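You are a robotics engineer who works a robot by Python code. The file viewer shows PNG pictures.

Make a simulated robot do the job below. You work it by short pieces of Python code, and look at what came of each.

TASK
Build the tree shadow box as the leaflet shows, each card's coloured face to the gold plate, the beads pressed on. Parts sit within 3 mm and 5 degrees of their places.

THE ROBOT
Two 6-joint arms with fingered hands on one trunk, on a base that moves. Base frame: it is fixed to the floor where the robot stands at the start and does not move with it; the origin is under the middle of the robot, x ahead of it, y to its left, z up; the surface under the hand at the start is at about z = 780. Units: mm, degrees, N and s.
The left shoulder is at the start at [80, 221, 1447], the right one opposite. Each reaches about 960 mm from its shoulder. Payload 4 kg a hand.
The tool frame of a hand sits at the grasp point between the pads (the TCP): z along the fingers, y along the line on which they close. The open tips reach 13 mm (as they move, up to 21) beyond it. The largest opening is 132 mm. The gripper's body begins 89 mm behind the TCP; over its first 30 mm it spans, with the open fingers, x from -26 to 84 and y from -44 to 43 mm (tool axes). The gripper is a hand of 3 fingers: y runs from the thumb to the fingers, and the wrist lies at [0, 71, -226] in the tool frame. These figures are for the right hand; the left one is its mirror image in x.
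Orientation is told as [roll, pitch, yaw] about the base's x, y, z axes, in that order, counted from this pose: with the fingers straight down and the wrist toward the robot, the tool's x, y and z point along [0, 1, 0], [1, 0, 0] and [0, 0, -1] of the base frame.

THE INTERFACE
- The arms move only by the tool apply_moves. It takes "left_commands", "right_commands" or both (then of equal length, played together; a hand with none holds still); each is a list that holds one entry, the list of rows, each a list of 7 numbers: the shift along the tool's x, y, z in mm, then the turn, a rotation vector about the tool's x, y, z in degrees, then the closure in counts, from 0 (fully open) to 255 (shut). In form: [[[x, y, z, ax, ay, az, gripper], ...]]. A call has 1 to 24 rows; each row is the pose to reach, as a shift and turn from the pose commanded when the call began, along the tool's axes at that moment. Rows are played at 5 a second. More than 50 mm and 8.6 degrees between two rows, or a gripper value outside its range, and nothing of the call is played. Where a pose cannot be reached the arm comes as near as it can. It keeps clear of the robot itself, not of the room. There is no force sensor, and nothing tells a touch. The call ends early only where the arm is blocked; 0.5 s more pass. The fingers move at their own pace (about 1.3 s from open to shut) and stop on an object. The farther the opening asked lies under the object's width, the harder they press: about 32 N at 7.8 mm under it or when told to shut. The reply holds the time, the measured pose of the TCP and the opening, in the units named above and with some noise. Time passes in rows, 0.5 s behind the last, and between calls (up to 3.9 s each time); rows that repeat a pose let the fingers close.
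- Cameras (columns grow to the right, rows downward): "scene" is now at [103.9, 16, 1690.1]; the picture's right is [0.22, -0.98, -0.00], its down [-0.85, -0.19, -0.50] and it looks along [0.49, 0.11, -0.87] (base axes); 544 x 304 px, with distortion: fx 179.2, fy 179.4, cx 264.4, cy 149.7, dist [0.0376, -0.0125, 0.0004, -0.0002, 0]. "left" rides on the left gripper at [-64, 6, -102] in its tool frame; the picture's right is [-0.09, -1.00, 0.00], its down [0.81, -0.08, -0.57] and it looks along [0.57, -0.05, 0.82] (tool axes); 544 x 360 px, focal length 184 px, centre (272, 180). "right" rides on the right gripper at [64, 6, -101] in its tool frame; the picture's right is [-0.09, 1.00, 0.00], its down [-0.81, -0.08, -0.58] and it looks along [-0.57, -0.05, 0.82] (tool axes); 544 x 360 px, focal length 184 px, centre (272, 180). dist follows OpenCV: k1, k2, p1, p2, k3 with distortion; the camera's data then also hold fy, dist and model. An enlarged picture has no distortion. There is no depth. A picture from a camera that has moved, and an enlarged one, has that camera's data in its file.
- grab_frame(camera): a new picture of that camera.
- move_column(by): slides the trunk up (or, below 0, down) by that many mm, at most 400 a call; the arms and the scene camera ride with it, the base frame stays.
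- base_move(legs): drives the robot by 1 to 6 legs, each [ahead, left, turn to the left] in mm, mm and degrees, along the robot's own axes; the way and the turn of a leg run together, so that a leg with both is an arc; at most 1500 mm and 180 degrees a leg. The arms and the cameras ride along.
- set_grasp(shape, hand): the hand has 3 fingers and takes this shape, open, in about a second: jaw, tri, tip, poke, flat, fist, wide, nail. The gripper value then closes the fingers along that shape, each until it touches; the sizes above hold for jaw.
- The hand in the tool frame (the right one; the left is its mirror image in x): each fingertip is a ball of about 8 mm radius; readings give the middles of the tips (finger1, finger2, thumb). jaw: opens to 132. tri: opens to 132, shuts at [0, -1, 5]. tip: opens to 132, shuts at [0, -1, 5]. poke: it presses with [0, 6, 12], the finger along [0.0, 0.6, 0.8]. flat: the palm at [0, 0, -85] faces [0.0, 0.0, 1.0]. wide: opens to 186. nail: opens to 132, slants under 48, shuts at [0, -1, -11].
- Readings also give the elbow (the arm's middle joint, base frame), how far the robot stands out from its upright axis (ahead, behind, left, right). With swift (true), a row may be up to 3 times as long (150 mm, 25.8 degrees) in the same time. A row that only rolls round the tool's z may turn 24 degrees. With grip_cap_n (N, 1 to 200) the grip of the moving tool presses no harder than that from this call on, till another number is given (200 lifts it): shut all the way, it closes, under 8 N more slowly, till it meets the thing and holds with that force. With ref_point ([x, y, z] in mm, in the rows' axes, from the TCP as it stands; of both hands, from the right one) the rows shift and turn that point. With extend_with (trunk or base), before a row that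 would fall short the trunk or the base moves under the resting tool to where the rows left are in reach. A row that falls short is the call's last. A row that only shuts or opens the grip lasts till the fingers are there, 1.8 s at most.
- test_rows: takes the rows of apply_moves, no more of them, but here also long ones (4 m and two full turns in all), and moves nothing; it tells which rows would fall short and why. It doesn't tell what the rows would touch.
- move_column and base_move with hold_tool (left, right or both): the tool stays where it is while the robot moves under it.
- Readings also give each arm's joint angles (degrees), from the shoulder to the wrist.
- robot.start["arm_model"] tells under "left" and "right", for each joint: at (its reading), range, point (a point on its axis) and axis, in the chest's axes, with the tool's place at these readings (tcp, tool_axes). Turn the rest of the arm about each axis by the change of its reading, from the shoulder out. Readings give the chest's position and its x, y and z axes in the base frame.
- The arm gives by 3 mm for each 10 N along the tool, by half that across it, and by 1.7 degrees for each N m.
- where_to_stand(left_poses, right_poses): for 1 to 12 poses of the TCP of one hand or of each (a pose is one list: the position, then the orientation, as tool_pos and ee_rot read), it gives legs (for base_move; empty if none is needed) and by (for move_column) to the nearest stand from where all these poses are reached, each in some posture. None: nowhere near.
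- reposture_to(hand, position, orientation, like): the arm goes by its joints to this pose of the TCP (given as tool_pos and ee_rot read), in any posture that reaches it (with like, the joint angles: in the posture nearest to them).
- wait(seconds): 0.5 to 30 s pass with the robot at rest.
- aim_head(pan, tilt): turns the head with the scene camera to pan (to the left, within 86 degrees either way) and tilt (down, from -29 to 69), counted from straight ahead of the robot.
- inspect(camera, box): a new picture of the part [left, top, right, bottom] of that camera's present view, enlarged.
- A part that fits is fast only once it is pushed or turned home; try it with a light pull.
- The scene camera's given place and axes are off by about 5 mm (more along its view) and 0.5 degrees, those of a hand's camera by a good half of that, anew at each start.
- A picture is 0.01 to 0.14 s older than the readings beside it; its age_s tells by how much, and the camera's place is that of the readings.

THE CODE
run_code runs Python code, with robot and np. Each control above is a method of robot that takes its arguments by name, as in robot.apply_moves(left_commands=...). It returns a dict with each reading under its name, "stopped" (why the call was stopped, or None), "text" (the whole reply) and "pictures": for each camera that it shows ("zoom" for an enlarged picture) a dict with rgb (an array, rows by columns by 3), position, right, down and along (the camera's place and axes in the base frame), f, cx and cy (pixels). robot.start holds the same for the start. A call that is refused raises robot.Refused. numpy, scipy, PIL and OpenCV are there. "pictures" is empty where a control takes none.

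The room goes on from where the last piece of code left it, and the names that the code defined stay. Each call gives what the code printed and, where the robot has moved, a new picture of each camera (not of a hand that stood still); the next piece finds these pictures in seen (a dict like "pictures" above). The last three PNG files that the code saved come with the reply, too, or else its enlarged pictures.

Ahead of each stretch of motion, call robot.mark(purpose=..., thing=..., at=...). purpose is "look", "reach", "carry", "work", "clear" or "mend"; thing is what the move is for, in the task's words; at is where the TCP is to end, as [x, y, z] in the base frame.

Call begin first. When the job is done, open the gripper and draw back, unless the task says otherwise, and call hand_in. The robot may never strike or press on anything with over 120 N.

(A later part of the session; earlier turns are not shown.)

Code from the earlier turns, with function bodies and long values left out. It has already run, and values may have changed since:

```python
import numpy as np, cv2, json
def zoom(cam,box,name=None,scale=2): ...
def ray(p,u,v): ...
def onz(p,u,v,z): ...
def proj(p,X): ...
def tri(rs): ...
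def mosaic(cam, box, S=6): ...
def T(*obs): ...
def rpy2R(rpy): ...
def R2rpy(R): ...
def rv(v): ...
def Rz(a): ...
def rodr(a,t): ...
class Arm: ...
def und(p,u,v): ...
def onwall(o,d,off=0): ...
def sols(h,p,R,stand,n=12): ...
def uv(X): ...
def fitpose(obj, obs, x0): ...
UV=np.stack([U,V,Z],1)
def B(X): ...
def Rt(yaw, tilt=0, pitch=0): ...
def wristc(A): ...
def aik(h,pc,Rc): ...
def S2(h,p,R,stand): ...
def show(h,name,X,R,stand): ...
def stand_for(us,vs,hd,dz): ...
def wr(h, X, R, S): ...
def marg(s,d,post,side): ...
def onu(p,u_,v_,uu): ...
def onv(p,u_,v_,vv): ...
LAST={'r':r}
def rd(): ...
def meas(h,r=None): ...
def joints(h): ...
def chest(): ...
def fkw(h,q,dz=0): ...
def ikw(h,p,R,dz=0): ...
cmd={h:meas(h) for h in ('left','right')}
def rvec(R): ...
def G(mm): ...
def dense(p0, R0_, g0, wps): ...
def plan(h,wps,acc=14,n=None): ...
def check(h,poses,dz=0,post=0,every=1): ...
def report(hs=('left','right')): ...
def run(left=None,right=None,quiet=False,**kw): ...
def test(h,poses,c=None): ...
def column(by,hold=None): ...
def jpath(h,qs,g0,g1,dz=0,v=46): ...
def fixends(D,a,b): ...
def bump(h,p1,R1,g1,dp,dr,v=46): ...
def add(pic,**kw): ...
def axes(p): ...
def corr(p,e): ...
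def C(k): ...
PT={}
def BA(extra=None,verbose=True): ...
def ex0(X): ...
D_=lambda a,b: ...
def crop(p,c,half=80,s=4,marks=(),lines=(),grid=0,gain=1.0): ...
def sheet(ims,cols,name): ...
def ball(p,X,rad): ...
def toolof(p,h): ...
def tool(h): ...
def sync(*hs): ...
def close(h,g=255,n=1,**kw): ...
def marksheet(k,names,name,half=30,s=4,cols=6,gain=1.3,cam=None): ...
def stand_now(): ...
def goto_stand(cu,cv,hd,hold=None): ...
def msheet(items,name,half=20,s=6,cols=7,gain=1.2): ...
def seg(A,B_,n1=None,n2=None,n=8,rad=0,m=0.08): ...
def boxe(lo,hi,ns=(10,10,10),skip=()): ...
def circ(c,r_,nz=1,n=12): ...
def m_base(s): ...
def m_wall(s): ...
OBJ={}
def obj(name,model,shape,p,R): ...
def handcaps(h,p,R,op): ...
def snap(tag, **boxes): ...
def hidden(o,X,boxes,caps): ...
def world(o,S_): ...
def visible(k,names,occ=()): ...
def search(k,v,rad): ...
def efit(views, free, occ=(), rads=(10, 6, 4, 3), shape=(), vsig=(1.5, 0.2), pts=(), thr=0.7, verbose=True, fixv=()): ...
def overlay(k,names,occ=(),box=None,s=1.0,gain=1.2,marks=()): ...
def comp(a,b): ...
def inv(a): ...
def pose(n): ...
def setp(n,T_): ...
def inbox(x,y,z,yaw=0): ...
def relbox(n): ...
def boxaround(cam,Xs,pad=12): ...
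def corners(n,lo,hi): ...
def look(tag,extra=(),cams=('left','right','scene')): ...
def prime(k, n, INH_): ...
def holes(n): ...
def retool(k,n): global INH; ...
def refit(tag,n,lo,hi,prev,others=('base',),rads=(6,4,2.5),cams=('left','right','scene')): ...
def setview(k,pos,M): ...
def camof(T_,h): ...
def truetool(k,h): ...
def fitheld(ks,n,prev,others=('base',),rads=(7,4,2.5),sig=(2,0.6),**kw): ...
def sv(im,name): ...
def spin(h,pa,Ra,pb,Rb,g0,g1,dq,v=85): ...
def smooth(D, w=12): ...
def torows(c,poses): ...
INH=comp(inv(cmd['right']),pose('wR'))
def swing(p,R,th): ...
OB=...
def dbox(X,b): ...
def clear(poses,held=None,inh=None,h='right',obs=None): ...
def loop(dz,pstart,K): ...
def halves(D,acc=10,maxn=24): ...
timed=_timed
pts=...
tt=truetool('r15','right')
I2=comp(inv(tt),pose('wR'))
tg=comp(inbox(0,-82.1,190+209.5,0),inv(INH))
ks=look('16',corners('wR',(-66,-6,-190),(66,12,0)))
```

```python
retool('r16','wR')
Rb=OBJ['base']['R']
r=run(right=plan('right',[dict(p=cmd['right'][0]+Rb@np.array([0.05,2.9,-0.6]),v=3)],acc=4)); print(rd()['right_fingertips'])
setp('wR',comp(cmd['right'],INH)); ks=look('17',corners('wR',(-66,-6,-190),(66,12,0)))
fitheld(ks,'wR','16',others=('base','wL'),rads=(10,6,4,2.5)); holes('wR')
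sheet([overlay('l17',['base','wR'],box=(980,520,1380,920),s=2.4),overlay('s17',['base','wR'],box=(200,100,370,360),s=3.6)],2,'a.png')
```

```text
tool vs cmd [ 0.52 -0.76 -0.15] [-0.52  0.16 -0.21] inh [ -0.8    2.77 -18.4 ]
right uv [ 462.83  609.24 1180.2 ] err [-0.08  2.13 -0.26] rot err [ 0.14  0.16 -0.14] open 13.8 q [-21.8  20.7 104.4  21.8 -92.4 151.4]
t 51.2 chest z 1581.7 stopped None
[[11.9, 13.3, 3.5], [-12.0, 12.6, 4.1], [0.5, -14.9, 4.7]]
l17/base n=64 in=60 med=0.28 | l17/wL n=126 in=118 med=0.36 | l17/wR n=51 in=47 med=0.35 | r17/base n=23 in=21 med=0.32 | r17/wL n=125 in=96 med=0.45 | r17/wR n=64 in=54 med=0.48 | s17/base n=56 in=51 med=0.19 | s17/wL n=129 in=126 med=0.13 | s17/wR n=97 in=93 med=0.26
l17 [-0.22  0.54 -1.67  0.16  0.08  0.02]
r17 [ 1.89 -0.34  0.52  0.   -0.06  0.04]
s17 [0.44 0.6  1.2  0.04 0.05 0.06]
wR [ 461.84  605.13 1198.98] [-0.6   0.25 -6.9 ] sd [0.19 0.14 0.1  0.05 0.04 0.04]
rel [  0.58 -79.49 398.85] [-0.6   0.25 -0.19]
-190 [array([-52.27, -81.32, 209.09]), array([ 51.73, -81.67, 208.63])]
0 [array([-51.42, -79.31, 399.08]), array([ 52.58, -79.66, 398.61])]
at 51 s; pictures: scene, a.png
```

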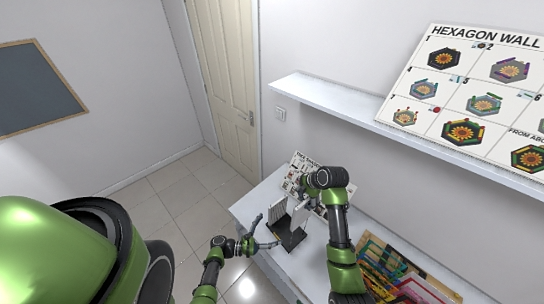

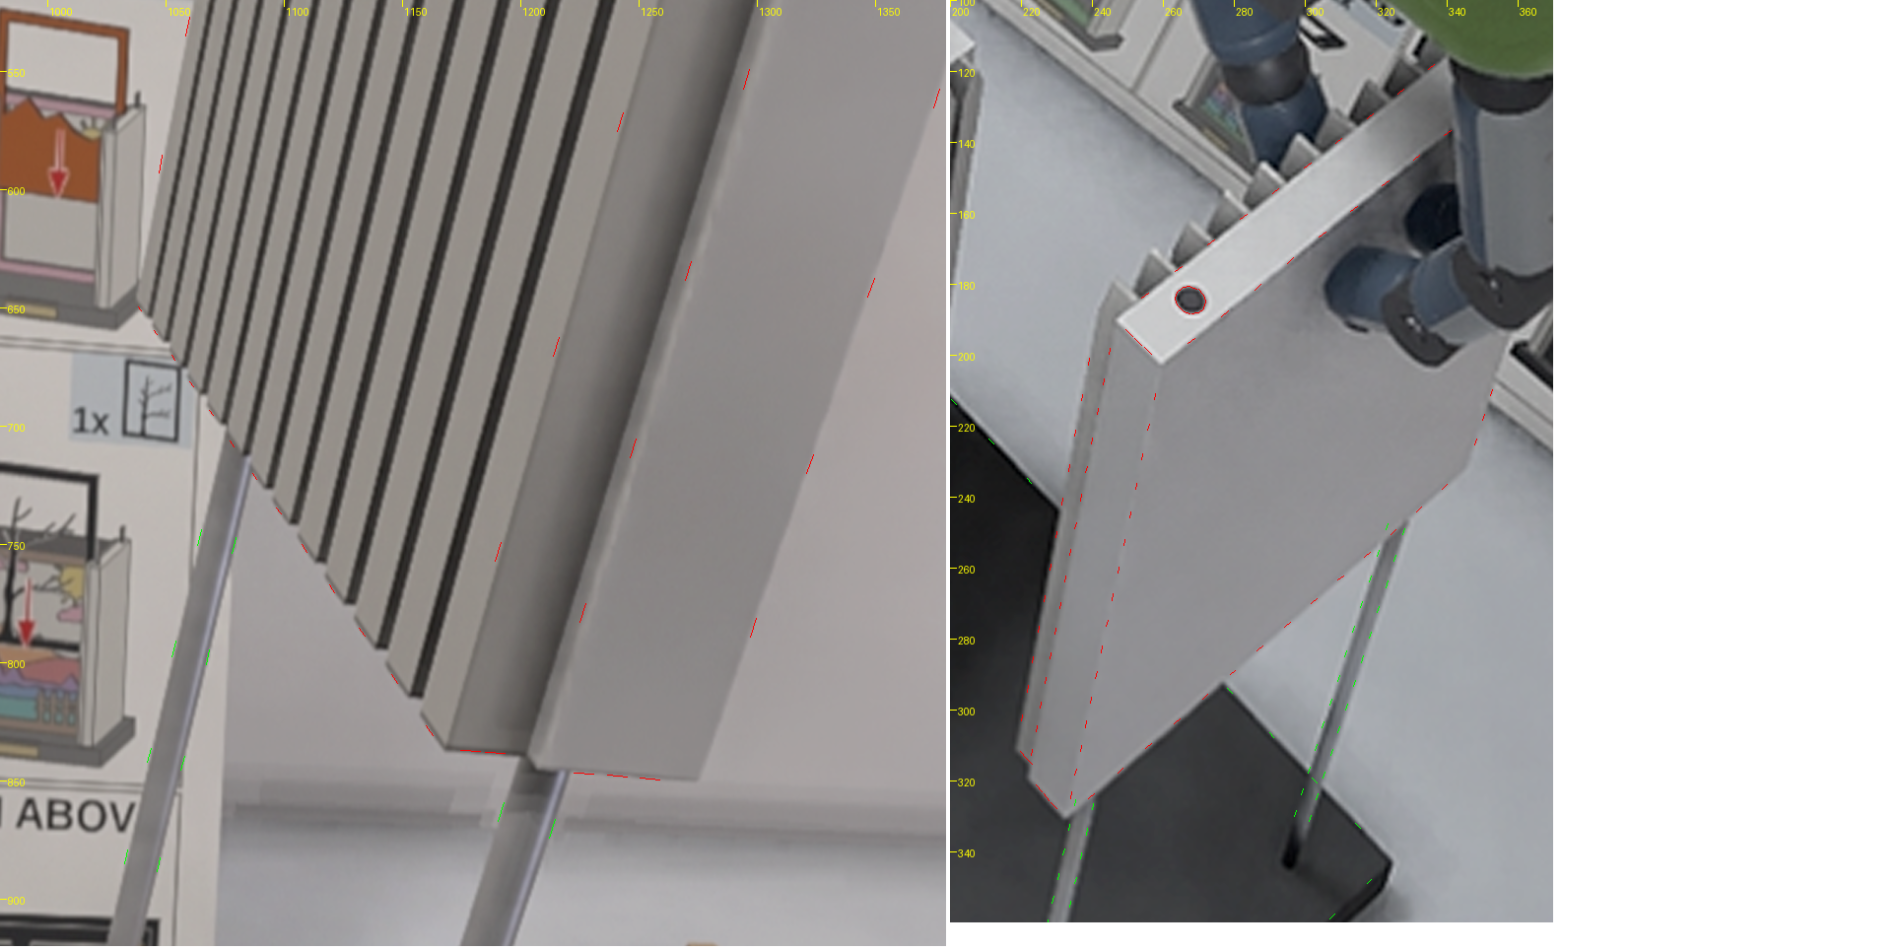

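```python
retool('r17','wR')
tg=comp(inbox(0,-82.1,190+178,0),inv(INH))
r=run(right=plan('right',[dict(p=cmd['right'][0]+Rb@np.array([0.1,-0.3,-8]),v=4,r=2),dict(p=tg[0],R=tg[1],v=6)],acc=4)); print(rd()['right_fingertips'])
setp('wR',comp(cmd['right'],INH)); ks=look('18',corners('wR',(-66,-6,-190),(66,12,0)))
fitheld(ks,'wR','17',others=('base','wL'),rads=(10,6,4,2.5)); holes('wR')
sheet([overlay('l18',['base','wR'],box=(950,560,1400,1060),s=2),overlay('s18',['base','wR'],box=(200,100,370,380),s=3.6)],2,'a.png')
```

```text
tool vs cmd [-0.14  0.16  0.05] [ 0.19 -0.01  0.04] inh [ -0.8    2.76 -18.4 ]
right uv [ 463.88  607.55 1150.4 ] err [1.9  2.62 0.71] rot err [-0.1  -0.18  0.24] open 13.8 q [-21.5  18.  102.6  22.2 -87.7 148.8]
t 52.9 chest z 1581.7 stopped None
[[11.9, 13.3, 3.5], [-12.0, 12.6, 4.1], [0.5, -14.9, 4.7]]
l18/base n=59 in=56 med=0.27 | l18/wL n=124 in=114 med=0.39 | l18/wR n=61 in=57 med=0.50 | r18/base n=31 in=26 med=0.53 | r18/wL n=124 in=87 med=0.46 | r18/wR n=64 in=52 med=0.51 | s18/base n=50 in=45 med=0.18 | s18/wL n=128 in=126 med=0.13 | s18/wR n=95 in=94 med=0.24
l18 [-0.21  0.63 -1.77  0.17  0.08  0.03]
r18 [ 0.96 -0.52 -0.35  0.02 -0.05 -0.05]
s18 [0.2  1.04 0.96 0.06 0.06 0.05]
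wR [ 462.12  603.05 1168.66] [-0.12  0.07 -6.44] sd [0.18 0.13 0.11 0.04 0.04 0.04]
rel [  1.11 -81.52 368.53] [-0.12  0.07  0.27]
-190 [array([-51.12, -82.17, 178.59]), array([ 52.88, -81.69, 178.46])]
0 [array([-50.89, -81.76, 368.59]), array([ 53.11, -81.28, 368.46])]
at 53 s; pictures: scene, right, a.png
```

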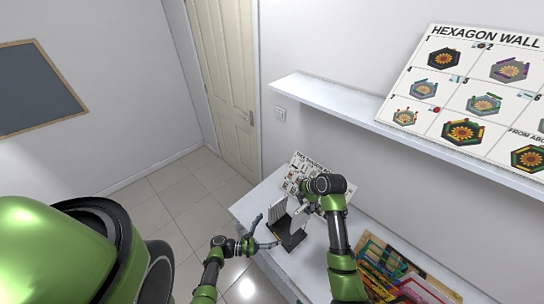

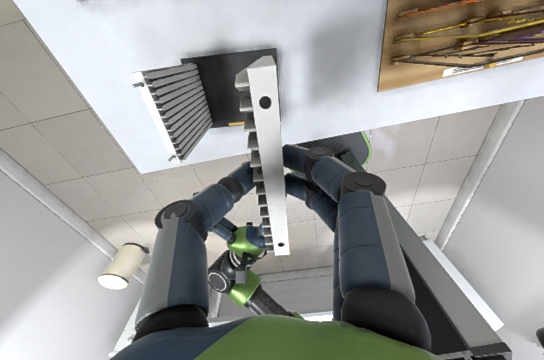

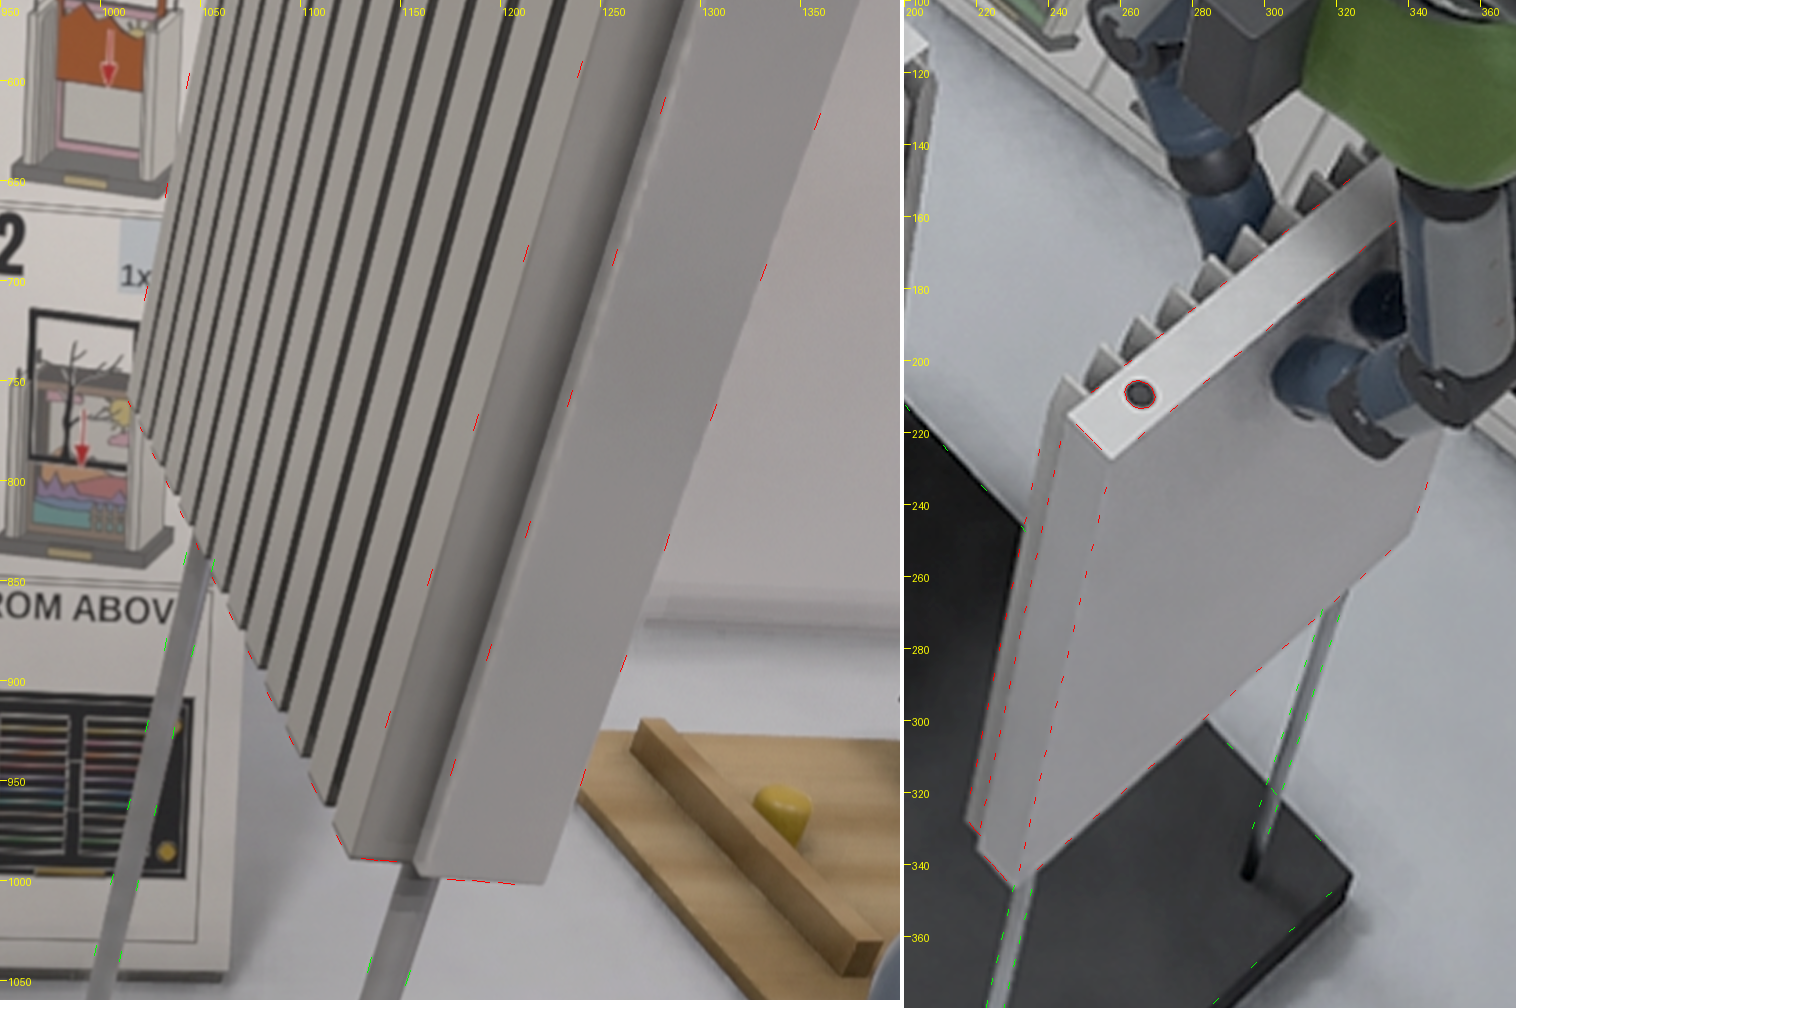

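```python
retool('r18','wR')
tg=comp(inbox(-0.3,-82.7,190.6,-0.1),inv(INH))
r=run(right=plan('right',[dict(p=tg[0]+[0,0,12],R=tg[1],v=20,r=5),dict(p=tg[0],v=6)],acc=6)); print(rd()['right_fingertips'])
setp('wR',comp(cmd['right'],INH)); ks=look('19',corners('wR',(-66,-6,-190),(66,12,0)))
fitheld(ks,'wR','18',others=('base','wL'),rads=(10,6,4,2.5)); holes('wR')
sheet([overlay('l19',['base','wR','wL'],s=0.7),overlay('s19',['base','wR','wL'],s=1.5)],2,'a.png')
```

```text
tool vs cmd [1.09 0.35 0.52] [ 0.05 -0.3   0.33] inh [ -0.65   2.63 -18.42]
right uv [460.4  606.24 972.  ] err [-1.18  1.93 -0.29] rot err [ 0.02  0.07 -0.22] open 13.8 q [-21.8  12.7  79.6  25.  -61.1 137.7]
t 56.0 chest z 1581.7 stopped None
[[11.9, 13.3, 3.5], [-12.0, 12.6, 4.1], [0.5, -14.9, 4.7]]
l19/base n=30 in=30 med=0.43 | l19/wL n=125 in=116 med=0.27 | l19/wR n=123 in=113 med=0.25 | r19/base n=33 in=16 med=1.01 | r19/wL n=94 in=76 med=0.38 | r19/wR n=56 in=48 med=0.40 | s19/base n=27 in=22 med=0.33 | s19/wL n=131 in=128 med=0.12 | s19/wR n=89 in=87 med=0.27
l19 [ 0.39  0.58 -1.22  0.21 -0.09 -0.08]
r19 [ 0.73 -1.12 -0.3   0.1   0.11 -0.11]
s19 [ 1.13  1.    1.78  0.04 -0.05 -0.12]
wR [460.2  602.62 990.94] [ 0.06 -0.18 -6.68] sd [0.11 0.07 0.07 0.03 0.03 0.04]
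rel [ -0.75 -82.18 190.81] [ 0.06 -0.18  0.03]
-190 [array([-52.16, -81.99,   0.64]), array([ 51.84, -81.94,   0.97])]
0 [array([-52.75, -82.2 , 190.64]), array([ 51.25, -82.15, 190.97])]
at 56 s; pictures: scene, right, a.png
```

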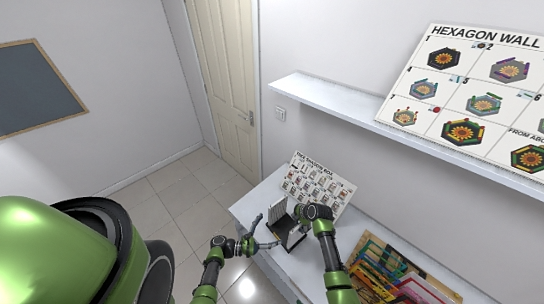

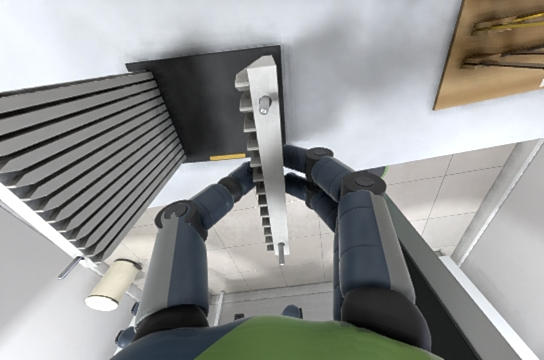

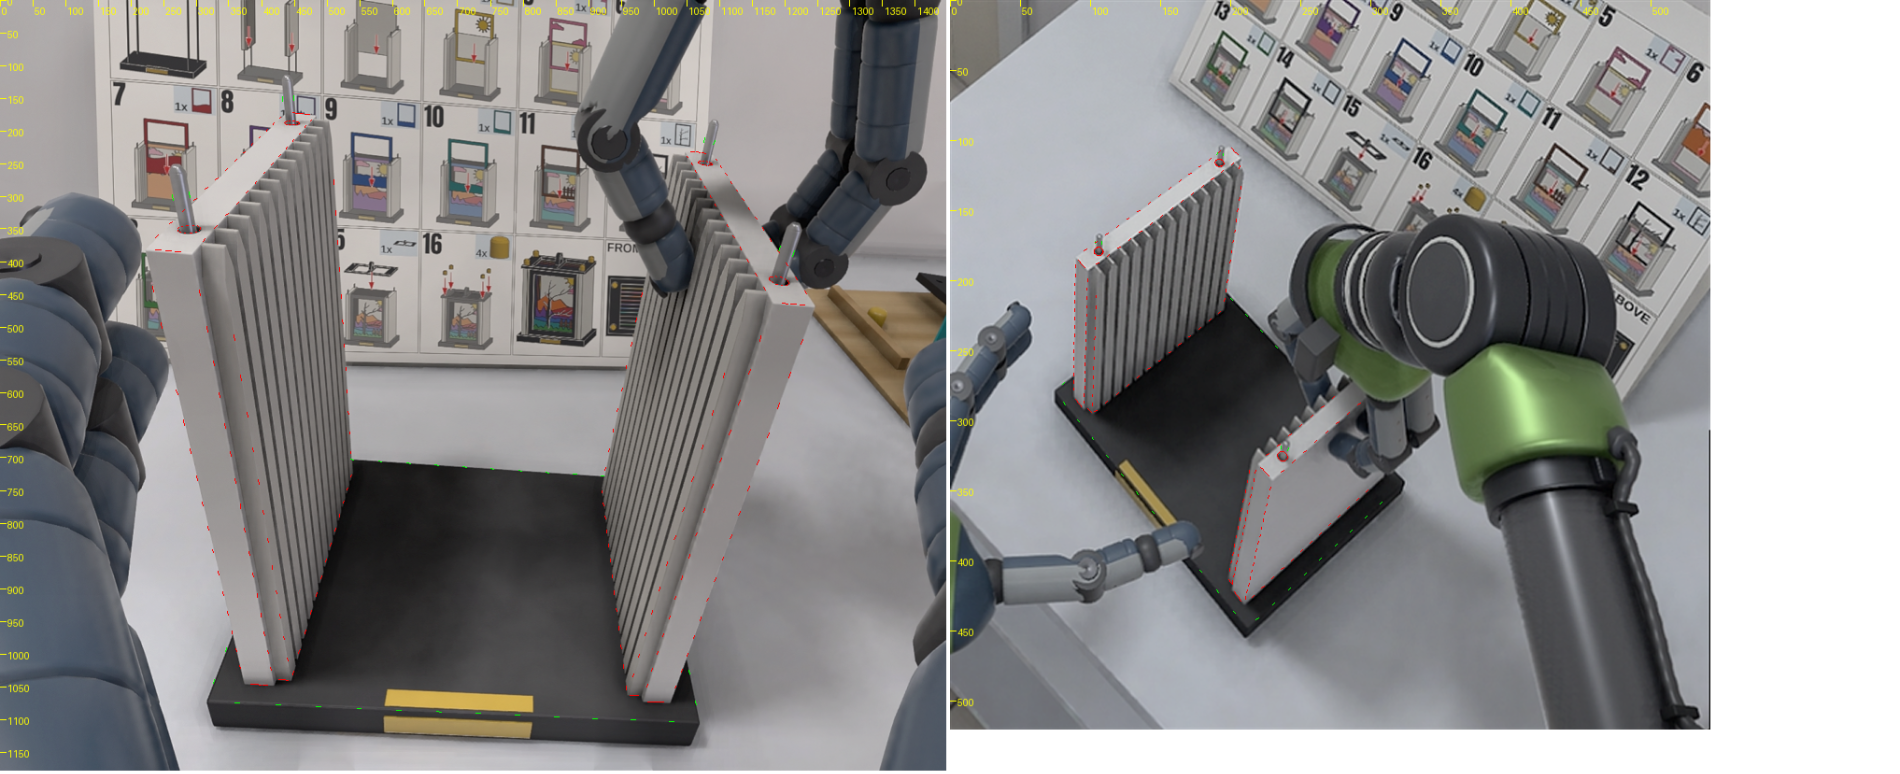

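```python
def m_card(s):
    t,w,H=s['t'],s['w'],s['H']; out=[boxe([-t,-w,-H],[t,w,0],(0,14,16))]; bx=[([-t,-w,-H],[t,w,0])]
    if s.get('side'):
        sd,tp=s['side'],s['top']; bx=[([-t,-w,-H],[t,-w+sd,0]),([-t,w-sd,-H],[t,w,0]),([-t,-w,-tp],[t,w,0]),([-t,-w,-H],[t,w,-H+5])]
        for sx in (-1,1):
            out.append(seg([sx*t,-w+sd,-tp],[sx*t,w-sd,-tp],[sx,0,0],[0,0,-1],8))
            for sy in (-1,1): out.append(seg([sx*t,sy*(w-sd),-tp],[sx*t,sy*(w-sd),-100],[sx,0,0],[0,-sy,0],6))
    for sy in (-1,1): out.append(seg([-t,sy*w,0],[t,sy*w,0],[0,sy,0],[0,0,1],1,m=0.5))
    return np.vstack(out),bx
ORDER=['white','yellow','pink','orange','red','purple','blue','teal','brown','tree','green','black']
for n in ORDER:
    a,b=PT[n+'_L'],PT[n+'_R']; c=(a+b)/2; c[2]=975.2
    obj(n,m_card,dict(t=1.2,w=75,H=190,side=0 if n=='white' else (17 if n=='black' else 13),top=17 if n=='black' else 12),c,UV@Rz(-0.3))
RACK={n:pose(n) for n in ORDER}
c=C('r2')
for n,(u_,v_) in dict(purple=(161,350),brown=(391,388),black=(647,451),pink=(830,461),red=(1055,503),green=(1015,223),blue=(779,179),orange=(532,130)).items():
    print(n,uv(onu(c,u_,v_,uv(OBJ[n]['p'])[0]+1.2))-uv(OBJ[n]['p']))
c=C('r12'); print('thick',uv(onz(c,1141,351.5,975.2)),uv(onz(c,1139,371,975.2)),uv(onz(c,1103.5,671,975.2)),uv(onz(c,1102,686,975.2)))
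sv(crop(C('r2'),(1100,300),(230,180),4,grid=20,gain=1.4),'a.png')
SLOT={n:55-10*k for k,n in enumerate(ORDER)}
def boxpt(x,y,z): return uv(inbox(x,y,z)[0])
for tl in (-6,-10,-13):
    K=[]
    for n in ['red','pink','purple','black']:
        K+=[([*uv(OBJ[n]['p'])[:2],997],Rt(178.7,tl))]
    K+=[([*uv(OBJ['white']['p'])[:2],997],Rt(178.7,tl-4))]
    K+=[(boxpt(55,0,205),Rt(173.3,tl-4)),(boxpt(45,0,205),Rt(173.3,tl)),(boxpt(-55,0,405),Rt(173.3,tl))]
    best=[]
    for us in range(100,221,20):
        for vs in range(10,91,10):
            for zs in range(1320,1480,20):
                ms=[]
                for X,R in K:
                    ms.append(round(float(marg(*wr('right',X,R,(us,vs,zs)),0,-1)),1))
                    if ms[-1]<-2: break
                best.append((min(ms),us,vs,zs,ms))
    best.sort(reverse=True); print(tl); [print('   ',b) for b in best[:5]]
```

```text
purple [  1.2   63.72 -11.48]
brown [  1.2   63.88 -11.61]
black [  1.2   58.62 -17.18]
pink [  1.2   64.56 -11.72]
red [  1.2   64.18 -10.13]
green [  1.2  -63.77  -9.25]
blue [  1.2  -64.05  -9.52]
orange [  1.2  -64.11  -9.72]
thick [453.4   17.82 975.2 ] [455.33  17.84 975.2 ] [490.01  17.65 975.2 ] [492.05  17.67 975.2 ]
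-6
    (1.0, 220, 30, 1460, [2.6, 3.5, 2.4, 4.8, 1.7, 6.7, 1.0, 10.0])
    (0.8, 200, 30, 1440, [2.1, 2.9, 1.8, 3.9, 1.7, 6.5, 0.8, 10.1])
    (0.5, 180, 40, 1420, [0.5, 1.0, 1.4, 1.7, 0.6, 10.0, 4.5, 9.1])
    (0.4, 200, 40, 1440, [0.7, 1.3, 1.6, 2.1, 0.4, 10.9, 5.3, 8.8])
    (0.3, 160, 40, 1420, [0.3, 0.8, 3.0, 1.3, 0.4, 6.0, 0.7, 10.8])
-10
    (2.6, 220, 20, 1460, [3.7, 4.5, 2.6, 5.5, 2.8, 8.8, 3.4, 12.2])
    (2.2, 140, 30, 1380, [2.2, 2.7, 2.5, 3.1, 2.7, 9.0, 3.9, 12.2])
    (2.2, 120, 30, 1340, [2.5, 3.0, 2.2, 3.4, 3.4, 8.3, 3.3, 12.2])
    (1.9, 200, 20, 1440, [3.5, 4.2, 1.9, 5.1, 3.1, 8.6, 3.3, 12.3])
    (1.9, 160, 30, 1420, [1.9, 2.4, 4.1, 2.9, 1.9, 8.2, 3.2, 12.9])
-13
    (3.7, 100, 30, 1320, [3.7, 4.2, 4.1, 4.8, 4.6, 9.9, 5.2, 13.6])
    (3.3, 160, 20, 1420, [3.4, 3.9, 4.3, 4.4, 3.3, 8.6, 3.8, 14.8])
    (3.3, 100, 30, 1340, [3.3, 3.8, 5.1, 4.3, 4.0, 8.4, 3.7, 14.5])
    (3.1, 120, 30, 1360, [3.1, 3.6, 3.8, 4.0, 3.7, 11.4, 6.6, 13.4])
    (2.9, 220, 10, 1460, [4.9, 5.6, 2.9, 6.6, 3.9, 9.1, 3.9, 14.3])
at 56 s; pictures: a.png
```

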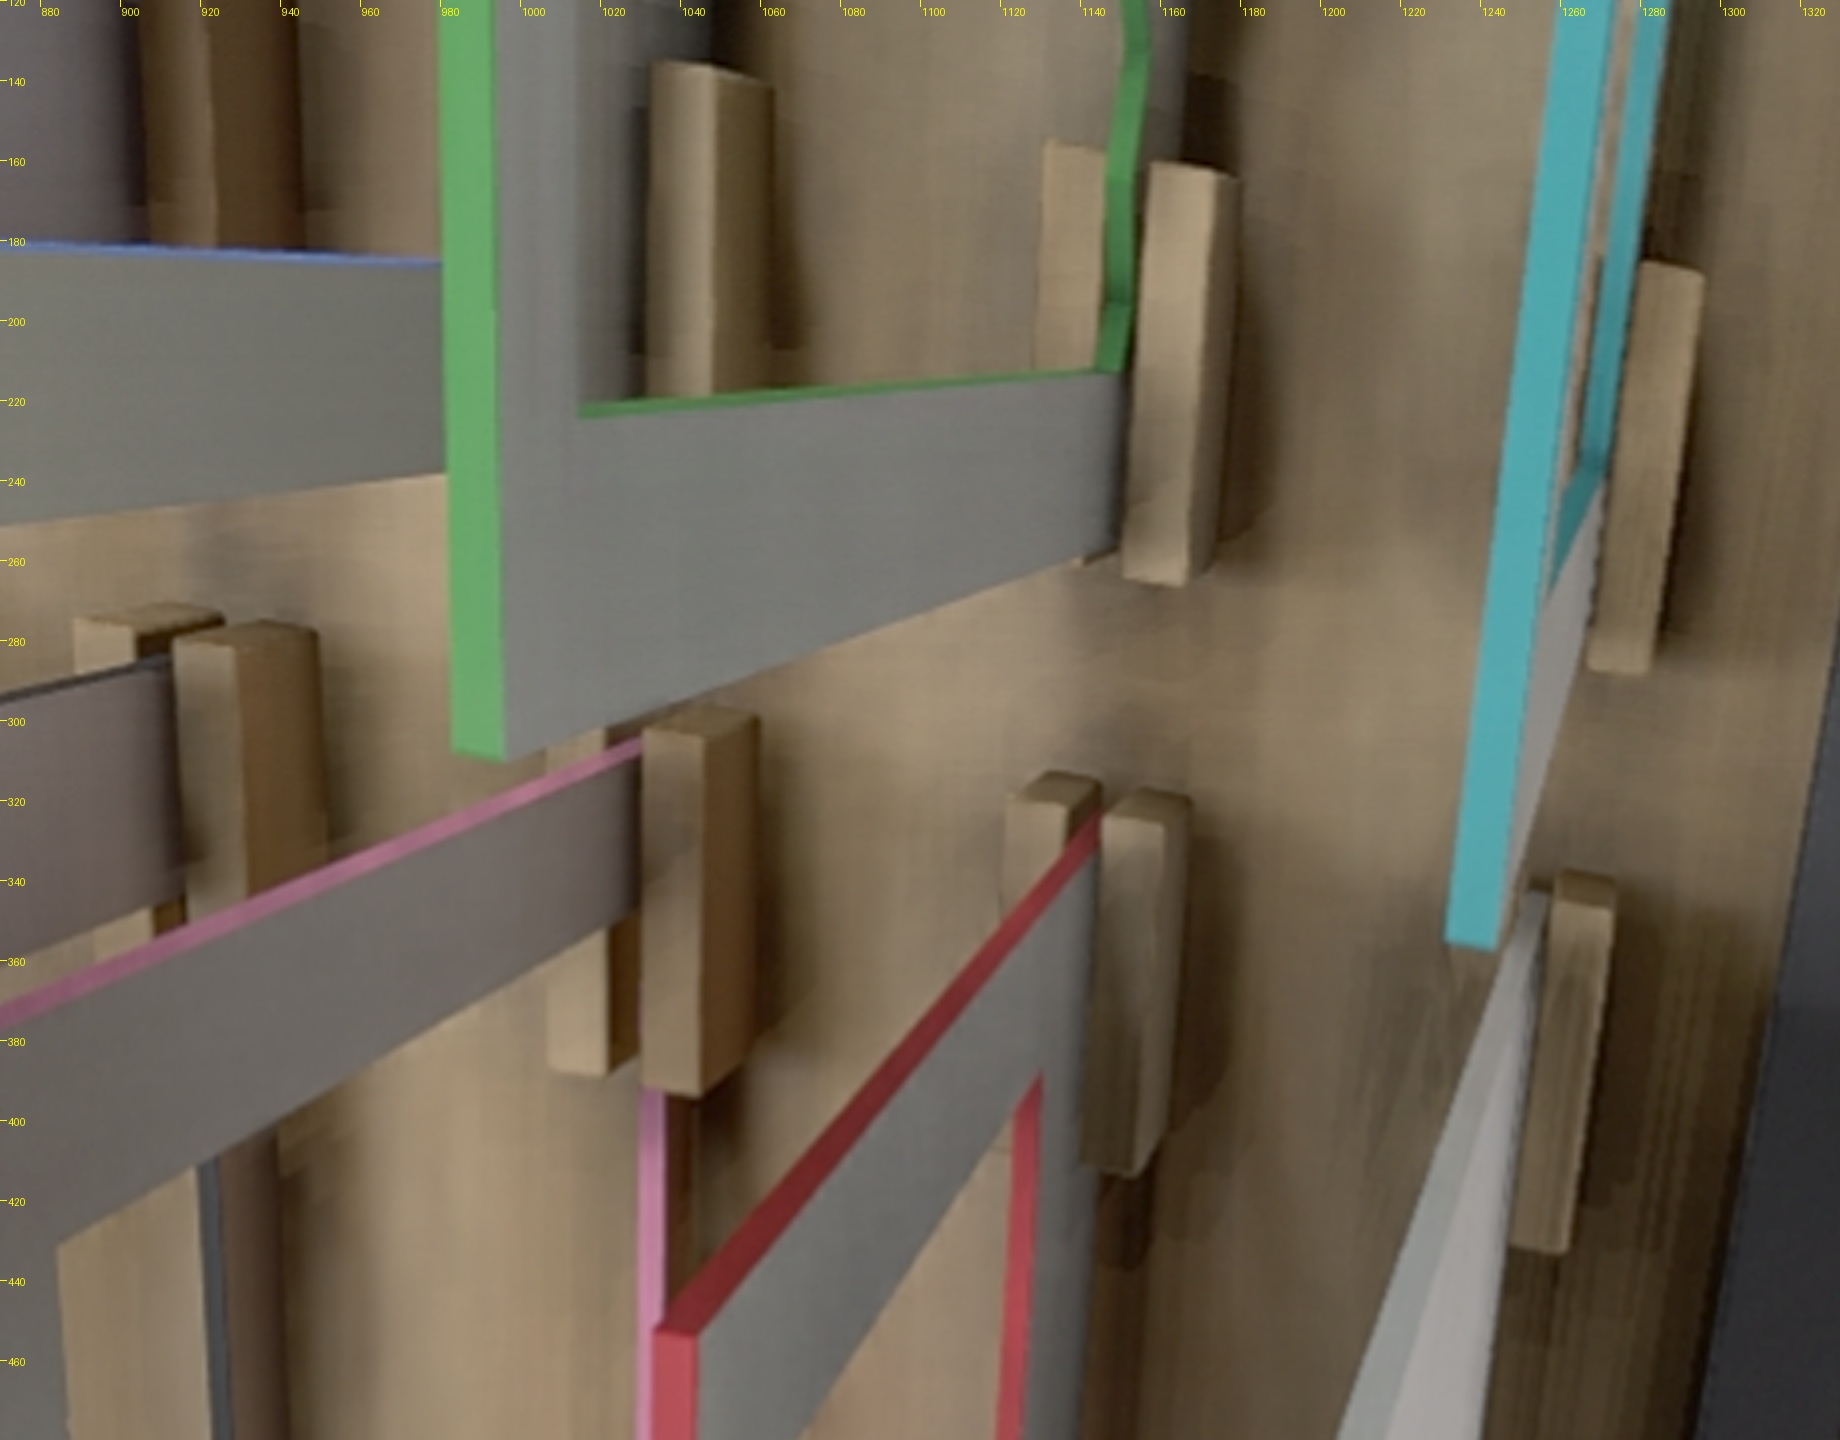

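```python
for n in ORDER:
    OBJ[n]['shape'].update(t=1.0,side=0 if n=='white' else (16.5 if n=='black' else 11),top=17 if n=='black' else 10)
for tl,yw in ((-4,176.4),(-5,176.4),(0,175.5)):
    K=[]
    for n in ['white','red','pink','purple']: K+=[([*uv(OBJ[n]['p'])[:2],997],Rt(yw,tl))]
    K+=[(boxpt(55,0,205),Rt(173.3,tl)),(boxpt(-55,0,405),Rt(173.3,tl)),([636,92,1180],Rt(172,tl,3)),([566,92,1180],Rt(172,tl,3))]
    best=[]
    for us in range(120,241,20):
        for vs in range(20,101,10):
            for zs in range(1360,1540,20):
                ms=[]
                for X,R in K:
                    ms.append(round(float(marg(*wr('right',X,R,(us,vs,zs)),0,-1)),1))
                    if ms[-1]<-2: break
                best.append((min(ms),us,vs,zs,ms))
    best.sort(reverse=True); print(tl,yw); [print('   ',b) for b in best[:6]]
```

```text
-4 176.4
    (0.9, 200, 50, 1460, [1.4, 1.8, 2.4, 4.2, 1.8, 8.5, 2.8, 0.9])
    (0.4, 220, 60, 1500, [0.4, 0.7, 1.3, 5.0, 2.6, 8.8, 2.8, 0.6])
    (0.1, 200, 60, 1480, [0.1, 0.4, 0.9, 3.7, 2.8, 8.8, 2.4, 2.4])
    (0.0, 200, 60, 1460, [0.0, 0.3, 0.8, 3.4, 6.2, 7.2, 2.0, 0.9])
    (-0.1, 180, 60, 1460, [-0.1, 0.2, 0.5, 2.7, 2.5, 8.9, 2.1, 1.9])
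    (-0.3, 220, 50, 1480, [1.8, 2.3, 3.1, 5.0, 1.9, 8.4, 3.3, -0.3])
-5 176.4
    (1.1, 200, 50, 1460, [1.4, 1.7, 2.3, 4.1, 3.6, 8.7, 3.4, 1.1])
    (0.2, 220, 60, 1520, [0.2, 0.5, 1.0, 4.1, 0.3, 10.8, 3.6, 1.8])
    (0.2, 220, 60, 1500, [0.2, 0.5, 0.9, 3.9, 4.3, 9.1, 3.3, 0.5])
    (0.2, 200, 50, 1480, [1.5, 1.8, 2.4, 5.9, 0.2, 10.2, 3.8, 2.9])
    (-0.0, 220, 50, 1500, [1.8, 2.2, 2.9, 7.5, -0.0, 10.2, 4.3, 0.6])
    (0.0, 200, 60, 1500, [0.0, 0.3, 0.7, 3.1, 0.8, 10.6, 3.2, 3.5])
0 175.5
    (-0.1, 220, 70, 1500, [0.7, 1.1, 1.9, 7.0, -0.1, 6.7, -0.1, 0.1])
    (-0.6, 220, 80, 1520, [-0.6, -0.3, 0.3, 4.0, 0.3, 7.2, -0.5, -0.3])
    (-0.8, 240, 70, 1520, [1.3, 1.9, 2.9, 9.5, -0.8, 6.8, 0.6, -0.8])
    (-0.8, 220, 70, 1480, [0.3, 0.7, 1.4, 5.0, 3.6, 5.1, -0.8, -0.8])
    (-0.8, 220, 60, 1480, [1.8, 2.3, 3.3, 5.2, -0.8, 6.4, 0.1, 0.2])
    (-0.8, 200, 70, 1480, [0.1, 0.4, 1.0, 4.9, 0.1, 6.7, -0.7, -0.8])
at 56 s; pictures: none, as the robot has not moved
```

```python
stQ=stand_for(160,170,24.6,134); stP=stand_for(160,5,24.6,134); print(stQ,stP)
Rcard=Rt(179.7,0,0)
for n in ORDER:
    X=uv(OBJ[n]['p']); st=stP if X[1]<150 else stQ
    show('right',n,X,Rcard,st)
    if n in('white','pink','red','purple'): show('right','  up',X+[0,0,205],Rt(175),st)
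for x in (55,-55):
    for z in (205,407): show('right','box',boxpt(x,0,z),Rt(173.3),stQ)
stn=stand_now(); off=np.array([stn[0]-stP[0],stn[1]-stP[1],0])
p0,R0c=cmd['right']; pa=p0+[0,0,65]; pend=OBJ['white']['p']+B(off)+[0,0,40]
D=dense(p0,R0c,G(34),[dict(p=pa,v=40)])+spin('right',pa,R0c,pend+[0,0,15],Rcard,G(34),G(10),[[0,14,-4,0,-50,0],[0,14,-4,0,-52,0]])+dense(pend+[0,0,15],Rcard,G(10),[dict(p=pend,v=30)])
ps_go=timed(smooth(D),acc=22); check('right',ps_go,every=2)
OB['lefthand']=([200,625,960],[325,820,1100]); clear(ps_go[2:])
rows=[(p0,R0c,G(34))]+ps_go
print(robot.test_rows(right_commands=[torows(cmd['right'],rows)])['text'])
```

```text
(np.float64(-4.736943813314156), np.float64(337.6387167185701), 24.6, 134) (np.float64(-4.736943813314156), np.float64(172.63871671857007), 24.6, 134)
white     [636  92 975] d=563 [([12, 5, 89, -10, -56, -165], 7), ([12, 5, 89, 170, 56, 15], -7)]
  up      [ 636   92 1180] d=452 [([12, 13, 115, -11, -89, -166], 6), ([12, 13, 115, 169, 89, 14], -5)]
yellow    [493 263 975] d=472 [([5, -16, 110, -15, -57, -156], 15), ([5, -16, 110, 165, 57, 24], -1)]
pink      [566  92 975] d=515 [([10, -6, 101, -11, -57, -162], 9), ([10, -6, 101, 169, 57, 18], -5)]
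  up      [ 566   92 1180] d=390 [([9, 4, 127, -13, -93, -165], 7), ([9, 4, 127, 167, 93, 15], -3)]
orange    [528 263 975] d=492 [([7, -11, 106, -13, -57, -159], 12), ([7, -11, 106, 167, 57, 21], -3)]
red       [607  92 975] d=542 [([12, 0, 95, -10, -56, -164], 8), ([12, 0, 95, 170, 56, 16], -6)]
  up      [ 607   92 1180] d=426 [([11, 9, 120, -12, -91, -166], 6), ([11, 9, 120, 168, 91, 14], -4)]
purple    [455  93 975] d=451 [([3, -22, 115, -17, -56, -154], 18), ([3, -22, 115, 163, 56, 26], 0)]
  up      [ 455   93 1180] d=300 [([2, -12, 143, -17, -95, -160], 3), ([2, -12, 143, 163, 95, 20], 1)]
blue      [564 262 975] d=515 [([9, -6, 101, -12, -57, -161], 10), ([9, -6, 101, 168, 57, 19], -4)]
teal      [639 262 975] d=566 [([12, 5, 89, -10, -56, -164], 7), ([12, 5, 89, 170, 56, 16], -6)]
brown     [492  93 975] d=470 [([6, -16, 111, -14, -57, -157], 14), ([6, -16, 111, 166, 57, 23], -2)]
tree      [459 263 975] d=453 [([2, -21, 114, -17, -57, -153], 19), ([2, -21, 114, 163, 57, 27], 1)]
green     [600 262 975] d=539 [([11, 0, 95, -11, -57, -163], 9), ([11, 0, 95, 169, 57, 17], -5)]
black     [530  93 975] d=492 [([8, -11, 106, -13, -57, -160], 11), ([8, -11, 106, 167, 57, 20], -4)]
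box       [ 525  678 1005] d=690 [([-36, 37, 46, -39, -70, -104], 43), ([-36, 37, 46, 141, 70, 76], 22)]
box       [ 525  678 1207] d=612 [([-36, 40, 76, -36, -96, -123], 18), ([-36, 40, 76, 144, 96, 57], 18)]
box       [ 416  691 1005] d=661 [([-46, 30, 59, -39, -81, -99], 34), ([-46, 30, 59, 141, 81, 81], 23)]
box       [ 416  691 1207] d=580 [([-46, 35, 85, -40, -105, -119], 9), ([-46, 35, 85, 140, 105, 61], 9)]
0 [462 604 983] tilt 1 wrist [ 453  537 1210] low 970 d 592 ([-21, 12, 82, 25, -63, 138], 33.7)
2 [ 474  595 1040] tilt 4 wrist [ 459  536 1269] low 1027 d 560 ([-21, 14, 90, 23, -74, 136], 35.7)
4 [ 528  562 1058] tilt 19 wrist [ 485  528 1289] low 1041 d 561 ([-18, 16, 90, 20, -85, 110], 30.1)
6 [ 581  543 1082] tilt 31 wrist [ 511  514 1306] low 1060 d 561 ([-15, 18, 90, 17, -94, 80], 20.5)
8 [ 618  539 1102] tilt 38 wrist [ 534  495 1319] low 1078 d 560 ([-11, 19, 90, 14, -102, 49], 13.5)
10 [ 634  541 1116] tilt 44 wrist [ 552  470 1327] low 1091 d 558 ([-8, 20, 91, 10, -106, 17], 9.3)
12 [ 631  538 1121] tilt 47 wrist [ 566  442 1328] low 1096 d 555 ([-4, 20, 92, 7, -106, -15], 8.5)
14 [ 616  521 1116] tilt 47 wrist [ 573  411 1322] low 1092 d 551 ([-1, 18, 93, 3, -104, -48], 11.1)
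16 [ 597  485 1100] tilt 44 wrist [ 574  379 1311] low 1078 d 546 ([3, 16, 94, 0, -98, -80], 17.0)
18 [ 586  431 1074] tilt 34 wrist [ 568  348 1295] low 1055 d 540 ([6, 13, 95, -3, -89, -111], 25.8)
20 [ 590  363 1046] tilt 19 wrist [ 556  318 1276] low 1031 d 533 ([10, 9, 97, -6, -78, -140], 32.3)
22 [ 604  307 1032] tilt 5 wrist [ 543  297 1261] low 1019 d 528 ([12, 6, 98, -8, -68, -161], 11.4)
24 [ 610  291 1015] tilt 0 wrist [ 539  291 1241] low 1002 d 536 ([13, 5, 96, -9, -63, -166], 5.9)
{'cards': (23, 22), 'leaf': (45, 8), 'rods': (16, 0), 'shelf': (117, 11), 'lefthand': (114, 0)}
Traceback (most recent call last):
  File "code66", line 16, in <module>
    print(robot.test_rows(right_commands=[torows(cmd['right'],rows)])['text'])
          ~~~~~~~~~~~~~~~^^^^^^^^^^^^^^^^^^^^^^^^^^^^^^^^^^^^^^^^^^^^
Refused: the rows must be a list of 1 to 24 entries
at 56 s; pictures: none, as the robot has not moved
```

```python
D=dense(p0,R0c,G(34),[dict(p=pa,v=40)])+spin('right',pa,R0c,pend+[0,0,15],Rcard,G(34),G(10),[[0,14,-4,0,-50,0],[0,14,-4,0,-52,0]],v=100)+dense(pend+[0,0,15],Rcard,G(10),[dict(p=pend,v=30)])
ps_go=timed(smooth(D),acc=22); rows=[(p0,R0c,G(34))]+ps_go; print(len(rows)); clear(ps_go[2:])
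t=robot.test_rows(right_commands=[torows(cmd['right'],rows)])['text']; print(t)
pl=[(*cmd['left'],0)]*3+plan('left',[dict(p=B([335+stn[0]-stQ[0],690+stn[1]-stQ[1],1010]))],n=8)
if t.startswith('every'):
    robot.mark(purpose='reach',thing='the white card',at=OBJ['white']['p'].round().tolist())
    r=run(left=pl,right=rows,swift=True)
    ks=look('20',cams=('left','scene'))
    efit({k:['base','wL','wR'] for k in ks},{},rads=(20,10,5,3),verbose=False)
    efit({k:['base','wL','wR'] for k in ks},{'wL':(1,.3),'wR':(1,.3)},rads=(5,3,2.5)); holes('wL'); holes('wR')
    sheet([overlay('l20',['base','wR','wL'],s=0.7),overlay('s20',['base','wR','wL'],s=1.5)],2,'a.png')
```

```text
23
{'cards': (23, 19), 'leaf': (45, 7), 'rods': (17, 0), 'shelf': (117, 9), 'lefthand': (115, 0)}
every row is in reach
right fingertips at the last pose, as now bent (base frame): [[646.0, 124.0, 1010.0], [652.0, 147.0, 1010.0], [676.0, 128.0, 1010.0]]
left uv [ 308.88  725.1  1011.2 ] err [0.46 1.05 1.2 ] rot err [-0.11 -0.09 -0.2 ] open 131.9 q [  31.7   -8.7   70.9   83.3 -102.6  -28.6]
right uv [ 608.28  291.64 1012.3 ] err [-1.24  0.84 -2.9 ] rot err [-0.2  0.1 -0.2] open 10.1 q [  12.     5.1   95.9   -9.7  -62.1 -165.3]
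t 62.7 chest z 1581.8 stopped None
l20/base n=30 in=29 med=0.22 | l20/wL n=123 in=111 med=0.30 | l20/wR n=126 in=119 med=0.15 | s20/base n=34 in=30 med=0.41 | s20/wL n=130 in=125 med=0.12 | s20/wR n=131 in=126 med=0.24
l20 [-1.04  0.73 -0.23  0.15  0.02 -0.15]
s20 [ 1.21  0.08  1.32  0.01 -0.04 -0.09]
wL [479.74 764.88 990.93] [  0.05  -0.01 173.22] sd [0.28 0.15 0.28 0.05 0.08 0.08]
wR [460.41 602.87 991.03] [-0.04  0.   -6.83] sd [0.26 0.15 0.27 0.05 0.08 0.08]
rel [ -0.31  81.26 190.79] [  0.05  -0.01 179.93]
-190 [array([51.66, 81.01,  0.78]), array([-52.34,  81.14,   0.8 ])]
0 [array([ 51.69,  81.19, 190.78]), array([-52.31,  81.32, 190.8 ])]
rel [ -0.57 -81.91 190.9 ] [-0.04  0.   -0.12]
-190 [array([-52.58, -81.92,   0.9 ]), array([ 51.42, -82.14,   0.89])]
0 [array([-52.57, -81.8 , 190.9 ]), array([ 51.43, -82.02, 190.89])]
at 63 s; pictures: scene, right, left, a.png
```

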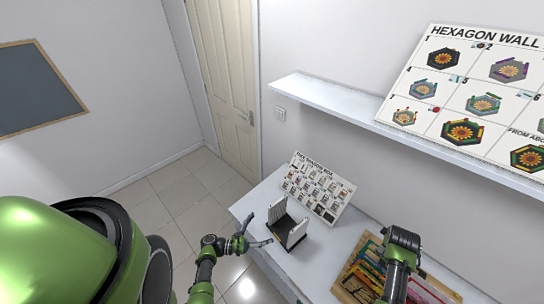

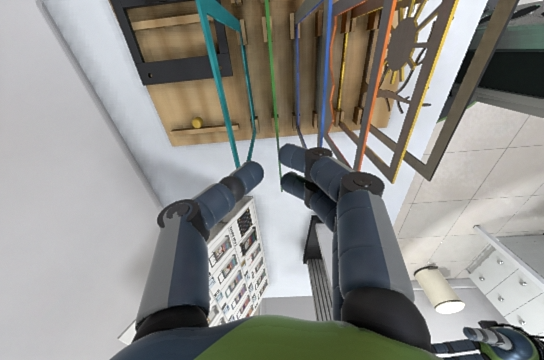

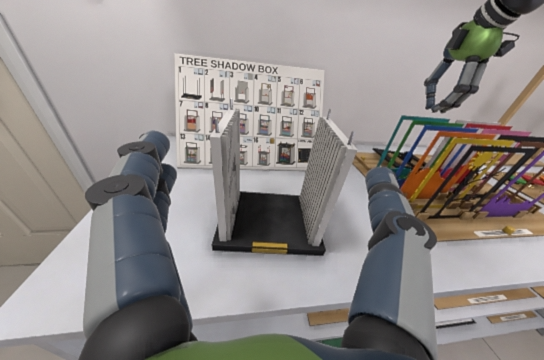

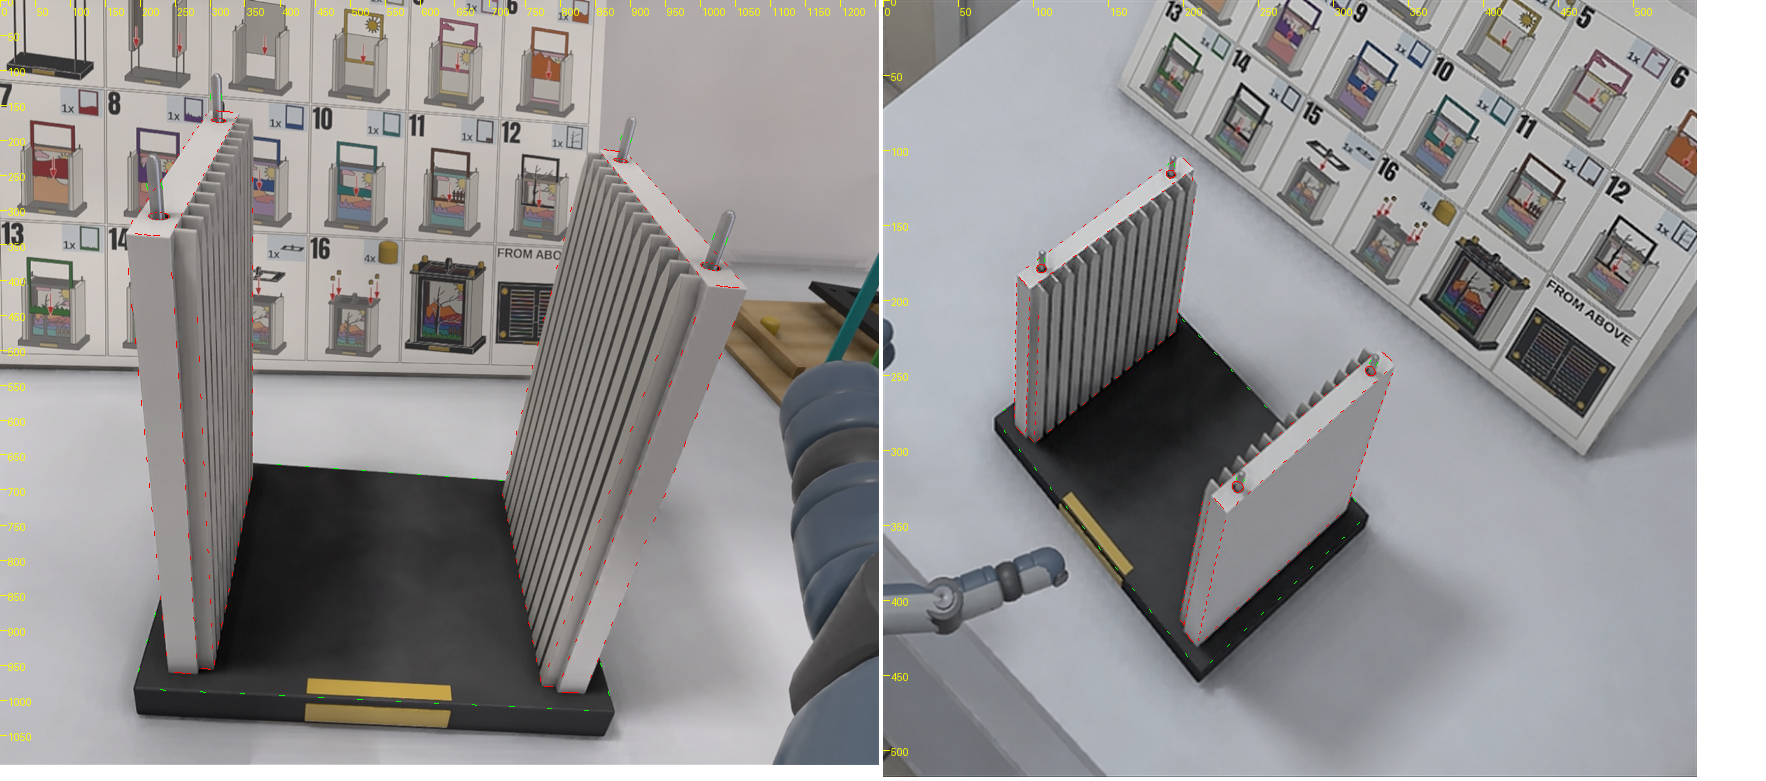

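```python
ks=snap('21',right=[100,0,460,210],left=[385,20,520,220])
def tieviews(ks,names,rads=(20,10,5,3),occ=(),vsig=(1.5,0.2),verbose=False): efit({k:list(names) for k in ks},{},rads=rads,occ=occ,vsig=vsig,verbose=verbose)
def basepose():
    c,C_=chest(); return np.array([c[0],c[1],0]),Rz(np.degrees(np.arctan2(C_[1,0]-C_[0,1],C_[0,0]+C_[1,1])))
def step(st):
    u0,v0,h0=stand_now(); b0=basepose(); d=Rz(-h0)@np.array([st[0]-u0,st[1]-v0,0]); dh=st[2]-h0
    r=robot.base_move(legs=[[float(d[0]),float(d[1]),float(dh) if abs(dh)>1 else 0.0]]); LAST['r']=r
    T_=comp(basepose(),inv(b0))
    for h in cmd: cmd[h]=comp(T_,cmd[h])
    print('stand',np.round(stand_now(),1),r['stopped'],'t',r['time']); report(('right',)); return r
robot.mark(purpose='reach',thing='the white card',at=OBJ['white']['p'].round().tolist())
step(stP)
ks=snap('22',right=[150,0,400,260],left=[385,20,520,220])
sv(overlay('r22',['white','red','pink','black'],s=1.0),'a.png'); sv(overlay('r21',['teal','green','blue','orange','yellow','tree'],s=0.8),'b.png'); sv(crop(C('l21'),(400,300),(300,300),2.5),'c.png')
```

```text
stand [ -4.4 174.4  24.9] None t 65.2
right uv [ 633.98   99.08 1013.4 ] err [-1.16  1.7  -1.8 ] rot err [ 0.1  0.1 -0.2] open 10.1 q [  12.1    5.1   96.    -9.4  -62.2 -165.3]
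t 65.2 chest z 1581.2 stopped None
at 65 s; pictures: scene, right, left, a.png, b.png, c.png
```

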